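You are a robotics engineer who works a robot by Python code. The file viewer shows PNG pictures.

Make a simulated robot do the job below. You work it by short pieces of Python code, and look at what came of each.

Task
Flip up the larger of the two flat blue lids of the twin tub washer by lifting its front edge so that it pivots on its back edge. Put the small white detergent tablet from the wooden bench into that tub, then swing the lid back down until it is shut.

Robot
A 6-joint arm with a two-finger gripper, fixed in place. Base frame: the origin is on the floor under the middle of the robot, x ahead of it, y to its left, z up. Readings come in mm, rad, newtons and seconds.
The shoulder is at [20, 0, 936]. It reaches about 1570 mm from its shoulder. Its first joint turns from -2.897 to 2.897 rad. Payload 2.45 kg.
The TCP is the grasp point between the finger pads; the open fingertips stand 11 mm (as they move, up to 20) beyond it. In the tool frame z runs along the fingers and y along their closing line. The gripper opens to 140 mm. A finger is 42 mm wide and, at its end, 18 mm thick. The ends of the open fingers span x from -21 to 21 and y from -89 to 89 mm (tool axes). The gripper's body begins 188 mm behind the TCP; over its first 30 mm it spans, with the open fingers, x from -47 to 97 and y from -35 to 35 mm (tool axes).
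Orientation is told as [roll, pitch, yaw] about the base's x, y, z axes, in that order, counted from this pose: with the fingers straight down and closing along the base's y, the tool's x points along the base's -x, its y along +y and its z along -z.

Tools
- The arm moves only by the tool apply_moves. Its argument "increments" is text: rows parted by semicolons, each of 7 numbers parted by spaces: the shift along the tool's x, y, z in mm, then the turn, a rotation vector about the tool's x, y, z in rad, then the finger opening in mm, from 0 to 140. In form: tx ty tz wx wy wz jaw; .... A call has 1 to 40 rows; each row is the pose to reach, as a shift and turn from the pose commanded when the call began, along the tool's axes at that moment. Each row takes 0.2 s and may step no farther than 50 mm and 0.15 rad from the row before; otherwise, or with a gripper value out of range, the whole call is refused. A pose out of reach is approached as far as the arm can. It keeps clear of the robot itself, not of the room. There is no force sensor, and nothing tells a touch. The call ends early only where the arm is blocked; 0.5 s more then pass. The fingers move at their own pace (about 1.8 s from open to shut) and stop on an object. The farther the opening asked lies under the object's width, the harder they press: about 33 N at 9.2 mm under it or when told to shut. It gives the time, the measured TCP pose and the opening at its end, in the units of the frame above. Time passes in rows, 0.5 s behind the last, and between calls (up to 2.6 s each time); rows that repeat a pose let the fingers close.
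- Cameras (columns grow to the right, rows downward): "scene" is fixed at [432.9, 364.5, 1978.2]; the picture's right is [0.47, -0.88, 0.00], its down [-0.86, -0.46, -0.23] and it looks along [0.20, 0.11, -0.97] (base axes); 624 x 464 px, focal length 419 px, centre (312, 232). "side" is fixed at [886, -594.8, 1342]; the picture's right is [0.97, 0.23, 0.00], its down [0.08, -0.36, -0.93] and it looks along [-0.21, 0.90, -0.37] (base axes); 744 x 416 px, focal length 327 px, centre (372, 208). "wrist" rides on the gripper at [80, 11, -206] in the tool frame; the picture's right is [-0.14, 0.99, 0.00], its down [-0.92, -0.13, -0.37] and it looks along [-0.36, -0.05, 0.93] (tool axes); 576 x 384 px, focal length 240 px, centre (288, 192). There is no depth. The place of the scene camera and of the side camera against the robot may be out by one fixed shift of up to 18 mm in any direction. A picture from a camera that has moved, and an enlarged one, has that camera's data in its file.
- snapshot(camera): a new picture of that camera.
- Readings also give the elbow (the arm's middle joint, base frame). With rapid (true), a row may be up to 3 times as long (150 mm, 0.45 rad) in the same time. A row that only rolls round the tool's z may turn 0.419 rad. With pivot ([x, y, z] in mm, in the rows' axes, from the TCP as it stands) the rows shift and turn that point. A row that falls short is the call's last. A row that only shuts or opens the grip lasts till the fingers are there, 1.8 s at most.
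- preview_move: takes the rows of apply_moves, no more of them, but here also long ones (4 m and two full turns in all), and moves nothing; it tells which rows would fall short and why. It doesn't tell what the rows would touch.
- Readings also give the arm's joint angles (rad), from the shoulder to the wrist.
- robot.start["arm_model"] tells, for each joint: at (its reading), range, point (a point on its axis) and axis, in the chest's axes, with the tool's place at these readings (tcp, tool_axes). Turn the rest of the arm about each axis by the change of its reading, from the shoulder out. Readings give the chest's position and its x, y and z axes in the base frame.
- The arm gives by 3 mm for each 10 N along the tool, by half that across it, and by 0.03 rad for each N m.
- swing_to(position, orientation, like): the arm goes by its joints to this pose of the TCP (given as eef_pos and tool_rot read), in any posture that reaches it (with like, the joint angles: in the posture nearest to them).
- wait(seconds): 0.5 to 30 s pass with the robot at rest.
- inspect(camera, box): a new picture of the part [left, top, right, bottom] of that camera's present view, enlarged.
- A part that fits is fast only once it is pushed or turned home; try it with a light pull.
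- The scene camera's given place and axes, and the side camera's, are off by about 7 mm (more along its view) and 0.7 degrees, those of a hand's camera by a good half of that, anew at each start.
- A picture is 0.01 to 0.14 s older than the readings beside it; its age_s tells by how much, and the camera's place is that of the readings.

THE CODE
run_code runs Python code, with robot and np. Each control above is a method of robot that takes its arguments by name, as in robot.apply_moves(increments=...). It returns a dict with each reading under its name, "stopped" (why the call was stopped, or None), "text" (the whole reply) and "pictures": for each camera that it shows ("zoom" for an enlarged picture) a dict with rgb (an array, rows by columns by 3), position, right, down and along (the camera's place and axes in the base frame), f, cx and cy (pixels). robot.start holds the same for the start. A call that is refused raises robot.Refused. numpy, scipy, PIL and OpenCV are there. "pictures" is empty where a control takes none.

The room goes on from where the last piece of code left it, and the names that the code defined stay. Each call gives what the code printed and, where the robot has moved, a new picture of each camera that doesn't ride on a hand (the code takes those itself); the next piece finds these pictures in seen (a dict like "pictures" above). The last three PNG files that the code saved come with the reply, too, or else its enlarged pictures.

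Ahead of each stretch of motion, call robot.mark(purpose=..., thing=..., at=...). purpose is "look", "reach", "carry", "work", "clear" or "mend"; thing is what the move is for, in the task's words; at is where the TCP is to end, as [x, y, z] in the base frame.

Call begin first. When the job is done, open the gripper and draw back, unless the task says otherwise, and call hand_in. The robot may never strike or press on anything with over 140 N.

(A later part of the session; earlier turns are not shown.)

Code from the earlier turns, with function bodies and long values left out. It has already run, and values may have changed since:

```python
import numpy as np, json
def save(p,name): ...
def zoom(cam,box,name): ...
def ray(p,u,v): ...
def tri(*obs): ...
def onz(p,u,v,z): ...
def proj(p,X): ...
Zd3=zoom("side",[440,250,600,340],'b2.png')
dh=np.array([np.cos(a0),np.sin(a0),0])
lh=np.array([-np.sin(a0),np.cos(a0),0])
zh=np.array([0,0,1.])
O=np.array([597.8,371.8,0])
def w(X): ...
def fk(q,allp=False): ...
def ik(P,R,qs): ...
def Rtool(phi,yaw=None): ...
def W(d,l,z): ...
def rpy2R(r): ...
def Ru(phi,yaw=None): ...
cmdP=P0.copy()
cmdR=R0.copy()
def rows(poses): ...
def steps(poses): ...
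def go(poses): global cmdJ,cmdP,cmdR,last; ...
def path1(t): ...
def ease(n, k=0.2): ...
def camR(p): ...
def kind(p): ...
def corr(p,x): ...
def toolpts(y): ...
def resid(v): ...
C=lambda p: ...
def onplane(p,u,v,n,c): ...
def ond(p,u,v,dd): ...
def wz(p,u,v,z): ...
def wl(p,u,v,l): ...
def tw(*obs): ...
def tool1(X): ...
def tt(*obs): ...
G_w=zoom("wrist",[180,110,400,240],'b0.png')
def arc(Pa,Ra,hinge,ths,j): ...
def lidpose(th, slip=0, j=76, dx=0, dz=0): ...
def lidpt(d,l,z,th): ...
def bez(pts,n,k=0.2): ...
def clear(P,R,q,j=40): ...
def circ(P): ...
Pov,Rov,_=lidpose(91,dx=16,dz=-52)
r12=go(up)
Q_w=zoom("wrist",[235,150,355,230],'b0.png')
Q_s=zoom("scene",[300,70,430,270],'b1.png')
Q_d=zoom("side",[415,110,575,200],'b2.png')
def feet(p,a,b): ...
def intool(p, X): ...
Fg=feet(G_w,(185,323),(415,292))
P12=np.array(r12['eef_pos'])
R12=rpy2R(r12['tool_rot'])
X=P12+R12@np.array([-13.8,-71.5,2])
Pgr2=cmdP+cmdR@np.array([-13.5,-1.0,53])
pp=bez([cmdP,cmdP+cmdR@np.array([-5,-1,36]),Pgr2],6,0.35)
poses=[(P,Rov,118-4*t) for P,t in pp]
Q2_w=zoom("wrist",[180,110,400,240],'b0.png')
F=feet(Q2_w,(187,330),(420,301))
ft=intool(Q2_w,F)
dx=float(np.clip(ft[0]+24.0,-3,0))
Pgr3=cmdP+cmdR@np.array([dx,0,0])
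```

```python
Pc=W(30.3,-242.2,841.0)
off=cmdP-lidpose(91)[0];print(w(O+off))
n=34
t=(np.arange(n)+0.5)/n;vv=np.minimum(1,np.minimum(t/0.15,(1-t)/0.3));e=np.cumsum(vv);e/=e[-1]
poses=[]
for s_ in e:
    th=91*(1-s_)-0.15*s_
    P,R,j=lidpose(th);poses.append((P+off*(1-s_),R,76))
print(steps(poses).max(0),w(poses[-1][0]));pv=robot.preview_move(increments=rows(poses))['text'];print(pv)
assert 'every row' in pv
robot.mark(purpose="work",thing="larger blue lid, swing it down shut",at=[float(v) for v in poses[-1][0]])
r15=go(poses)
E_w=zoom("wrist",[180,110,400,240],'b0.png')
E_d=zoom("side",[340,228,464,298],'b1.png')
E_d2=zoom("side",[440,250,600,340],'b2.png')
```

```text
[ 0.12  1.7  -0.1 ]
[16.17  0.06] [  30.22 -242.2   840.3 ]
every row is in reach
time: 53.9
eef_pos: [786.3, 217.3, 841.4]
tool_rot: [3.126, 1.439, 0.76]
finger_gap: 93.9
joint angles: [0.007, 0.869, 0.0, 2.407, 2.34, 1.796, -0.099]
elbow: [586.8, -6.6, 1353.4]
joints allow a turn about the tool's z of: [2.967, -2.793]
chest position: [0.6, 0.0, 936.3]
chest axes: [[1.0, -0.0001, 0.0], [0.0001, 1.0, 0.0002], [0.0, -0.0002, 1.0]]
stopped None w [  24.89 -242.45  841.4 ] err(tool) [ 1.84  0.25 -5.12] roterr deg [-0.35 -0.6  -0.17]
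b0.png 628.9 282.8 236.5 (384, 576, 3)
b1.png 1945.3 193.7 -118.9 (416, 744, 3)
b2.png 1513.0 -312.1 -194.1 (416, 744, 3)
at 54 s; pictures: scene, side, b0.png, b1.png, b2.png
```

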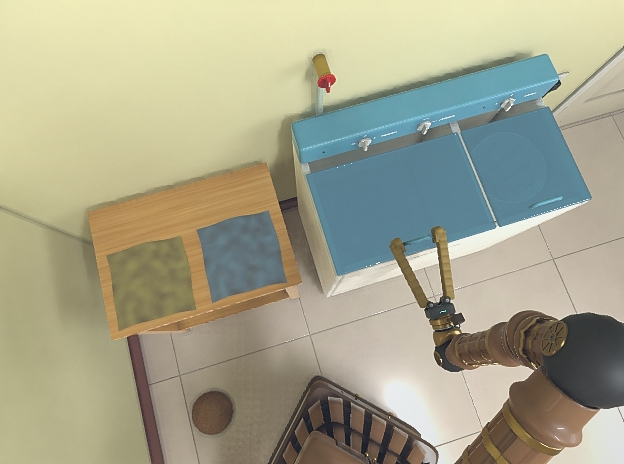

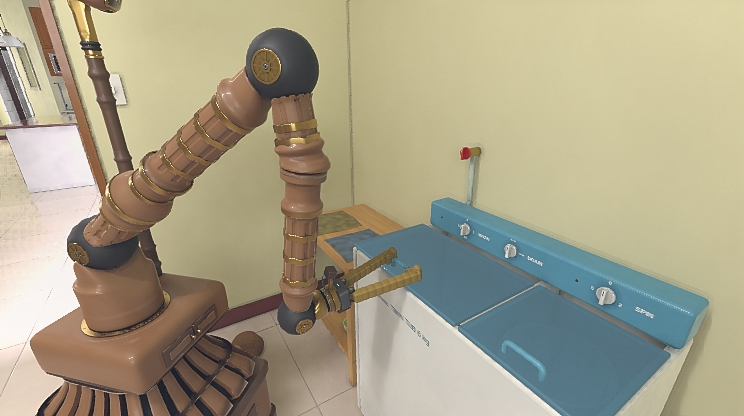

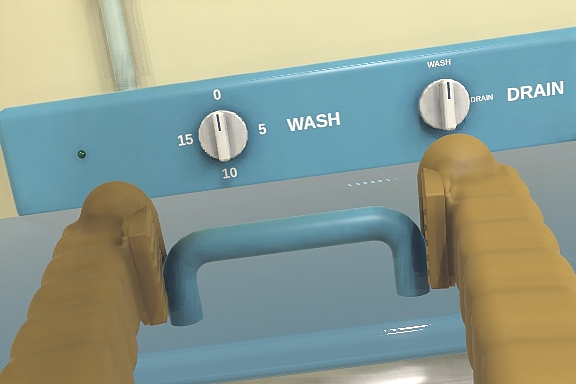

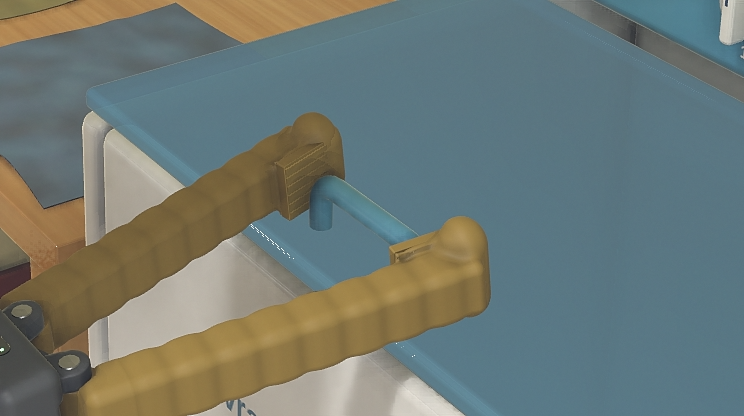

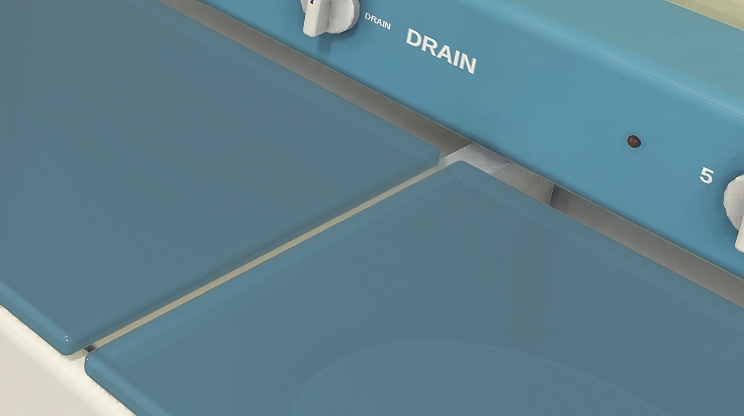

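```python
Ps=cmdP.copy();Rs=cmdR.copy()
Pe=W(-50,-242,960)
pp=bez([Ps,W(10,-242,885),Pe],8,0.3)
poses=[(Ps-2*dh+0.7*zh,Rs,118),(Ps-2*dh+0.7*zh,Rs,118)][:0]+[(Ps,Rs,118)]+[(P,Ru(-8+16*t),118+12*t) for P,t in pp]
pv=robot.preview_move(increments=rows(poses))['text'];print(pv,steps(poses).max(0))
assert 'every row' in pv
robot.mark(purpose="clear",thing="larger blue lid, shut",at=[float(v) for v in Pe])
r16=go(poses)
F_d=zoom("side",[340,180,730,416],'b0.png')
F_s=zoom("scene",[280,40,600,300],'b1.png')
F_d2=zoom("side",[440,250,600,340],'b2.png')
a=np.asarray(F_d2['rgb']).astype(float);b=np.asarray(Zd3['rgb']).astype(float);print('diff vs start',np.abs(a-b).mean(),np.percentile(np.abs(a-b),99.9))
```

```text
every row is in reach [25.48  0.05]
time: 57.5
eef_pos: [731.5, 165.0, 960.9]
tool_rot: [0.027, 1.43, -2.334]
finger_gap: 131.5
joint angles: [0.115, 0.461, 0.0, 2.519, 2.222, 1.33, 0.126]
elbow: [371.6, -42.3, 1541.7]
joints allow a turn about the tool's z of: [2.793, -3.142]
chest position: [0.7, 0.1, 936.3]
chest axes: [[1.0, -0.0002, -0.0001], [0.0002, 1.0, 0.0], [0.0001, 0.0, 1.0]]
stopped None w [ -50.85 -240.95  960.9 ] err(tool) [ 0.77 -1.05 -0.97] roterr deg [-0.09 -0.06 -0.21]
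b0.png 577.0 88.3 49.4 (416, 744, 3)
b1.png 747.2 83.6 342.6 (464, 624, 3)
b2.png 1513.0 -312.1 -194.1 (416, 744, 3)
diff vs start 0.911292476564654 4.0
at 58 s; pictures: scene, side, b0.png, b1.png, b2.png
```

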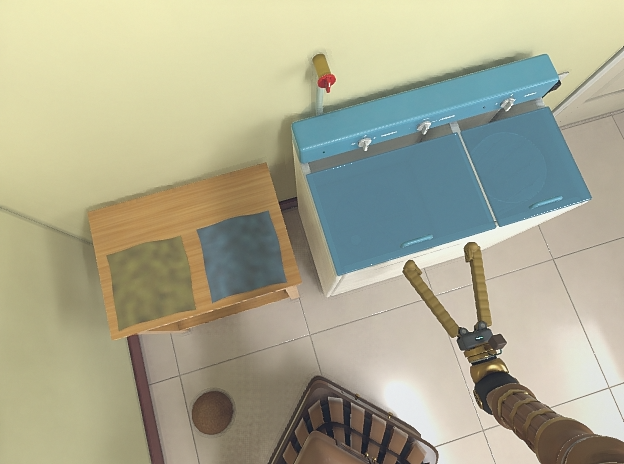

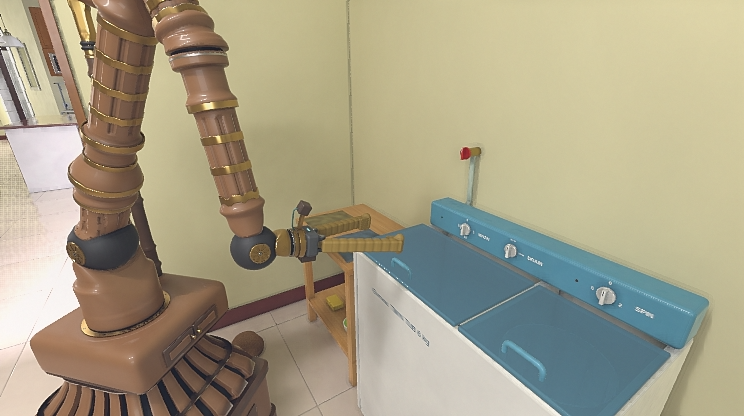

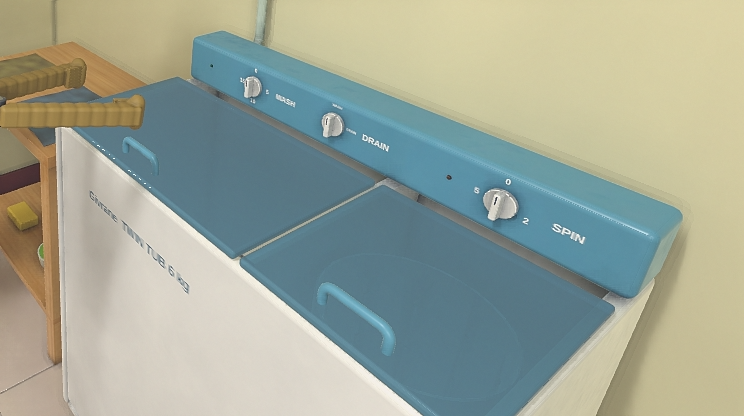

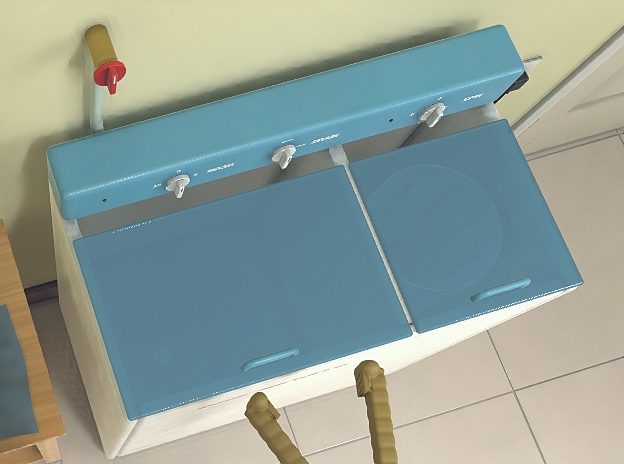

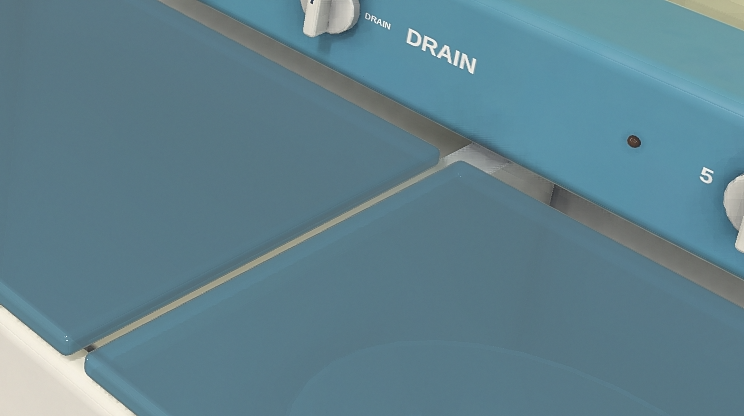

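Request:
hand_in()

```text
Handed in.
```

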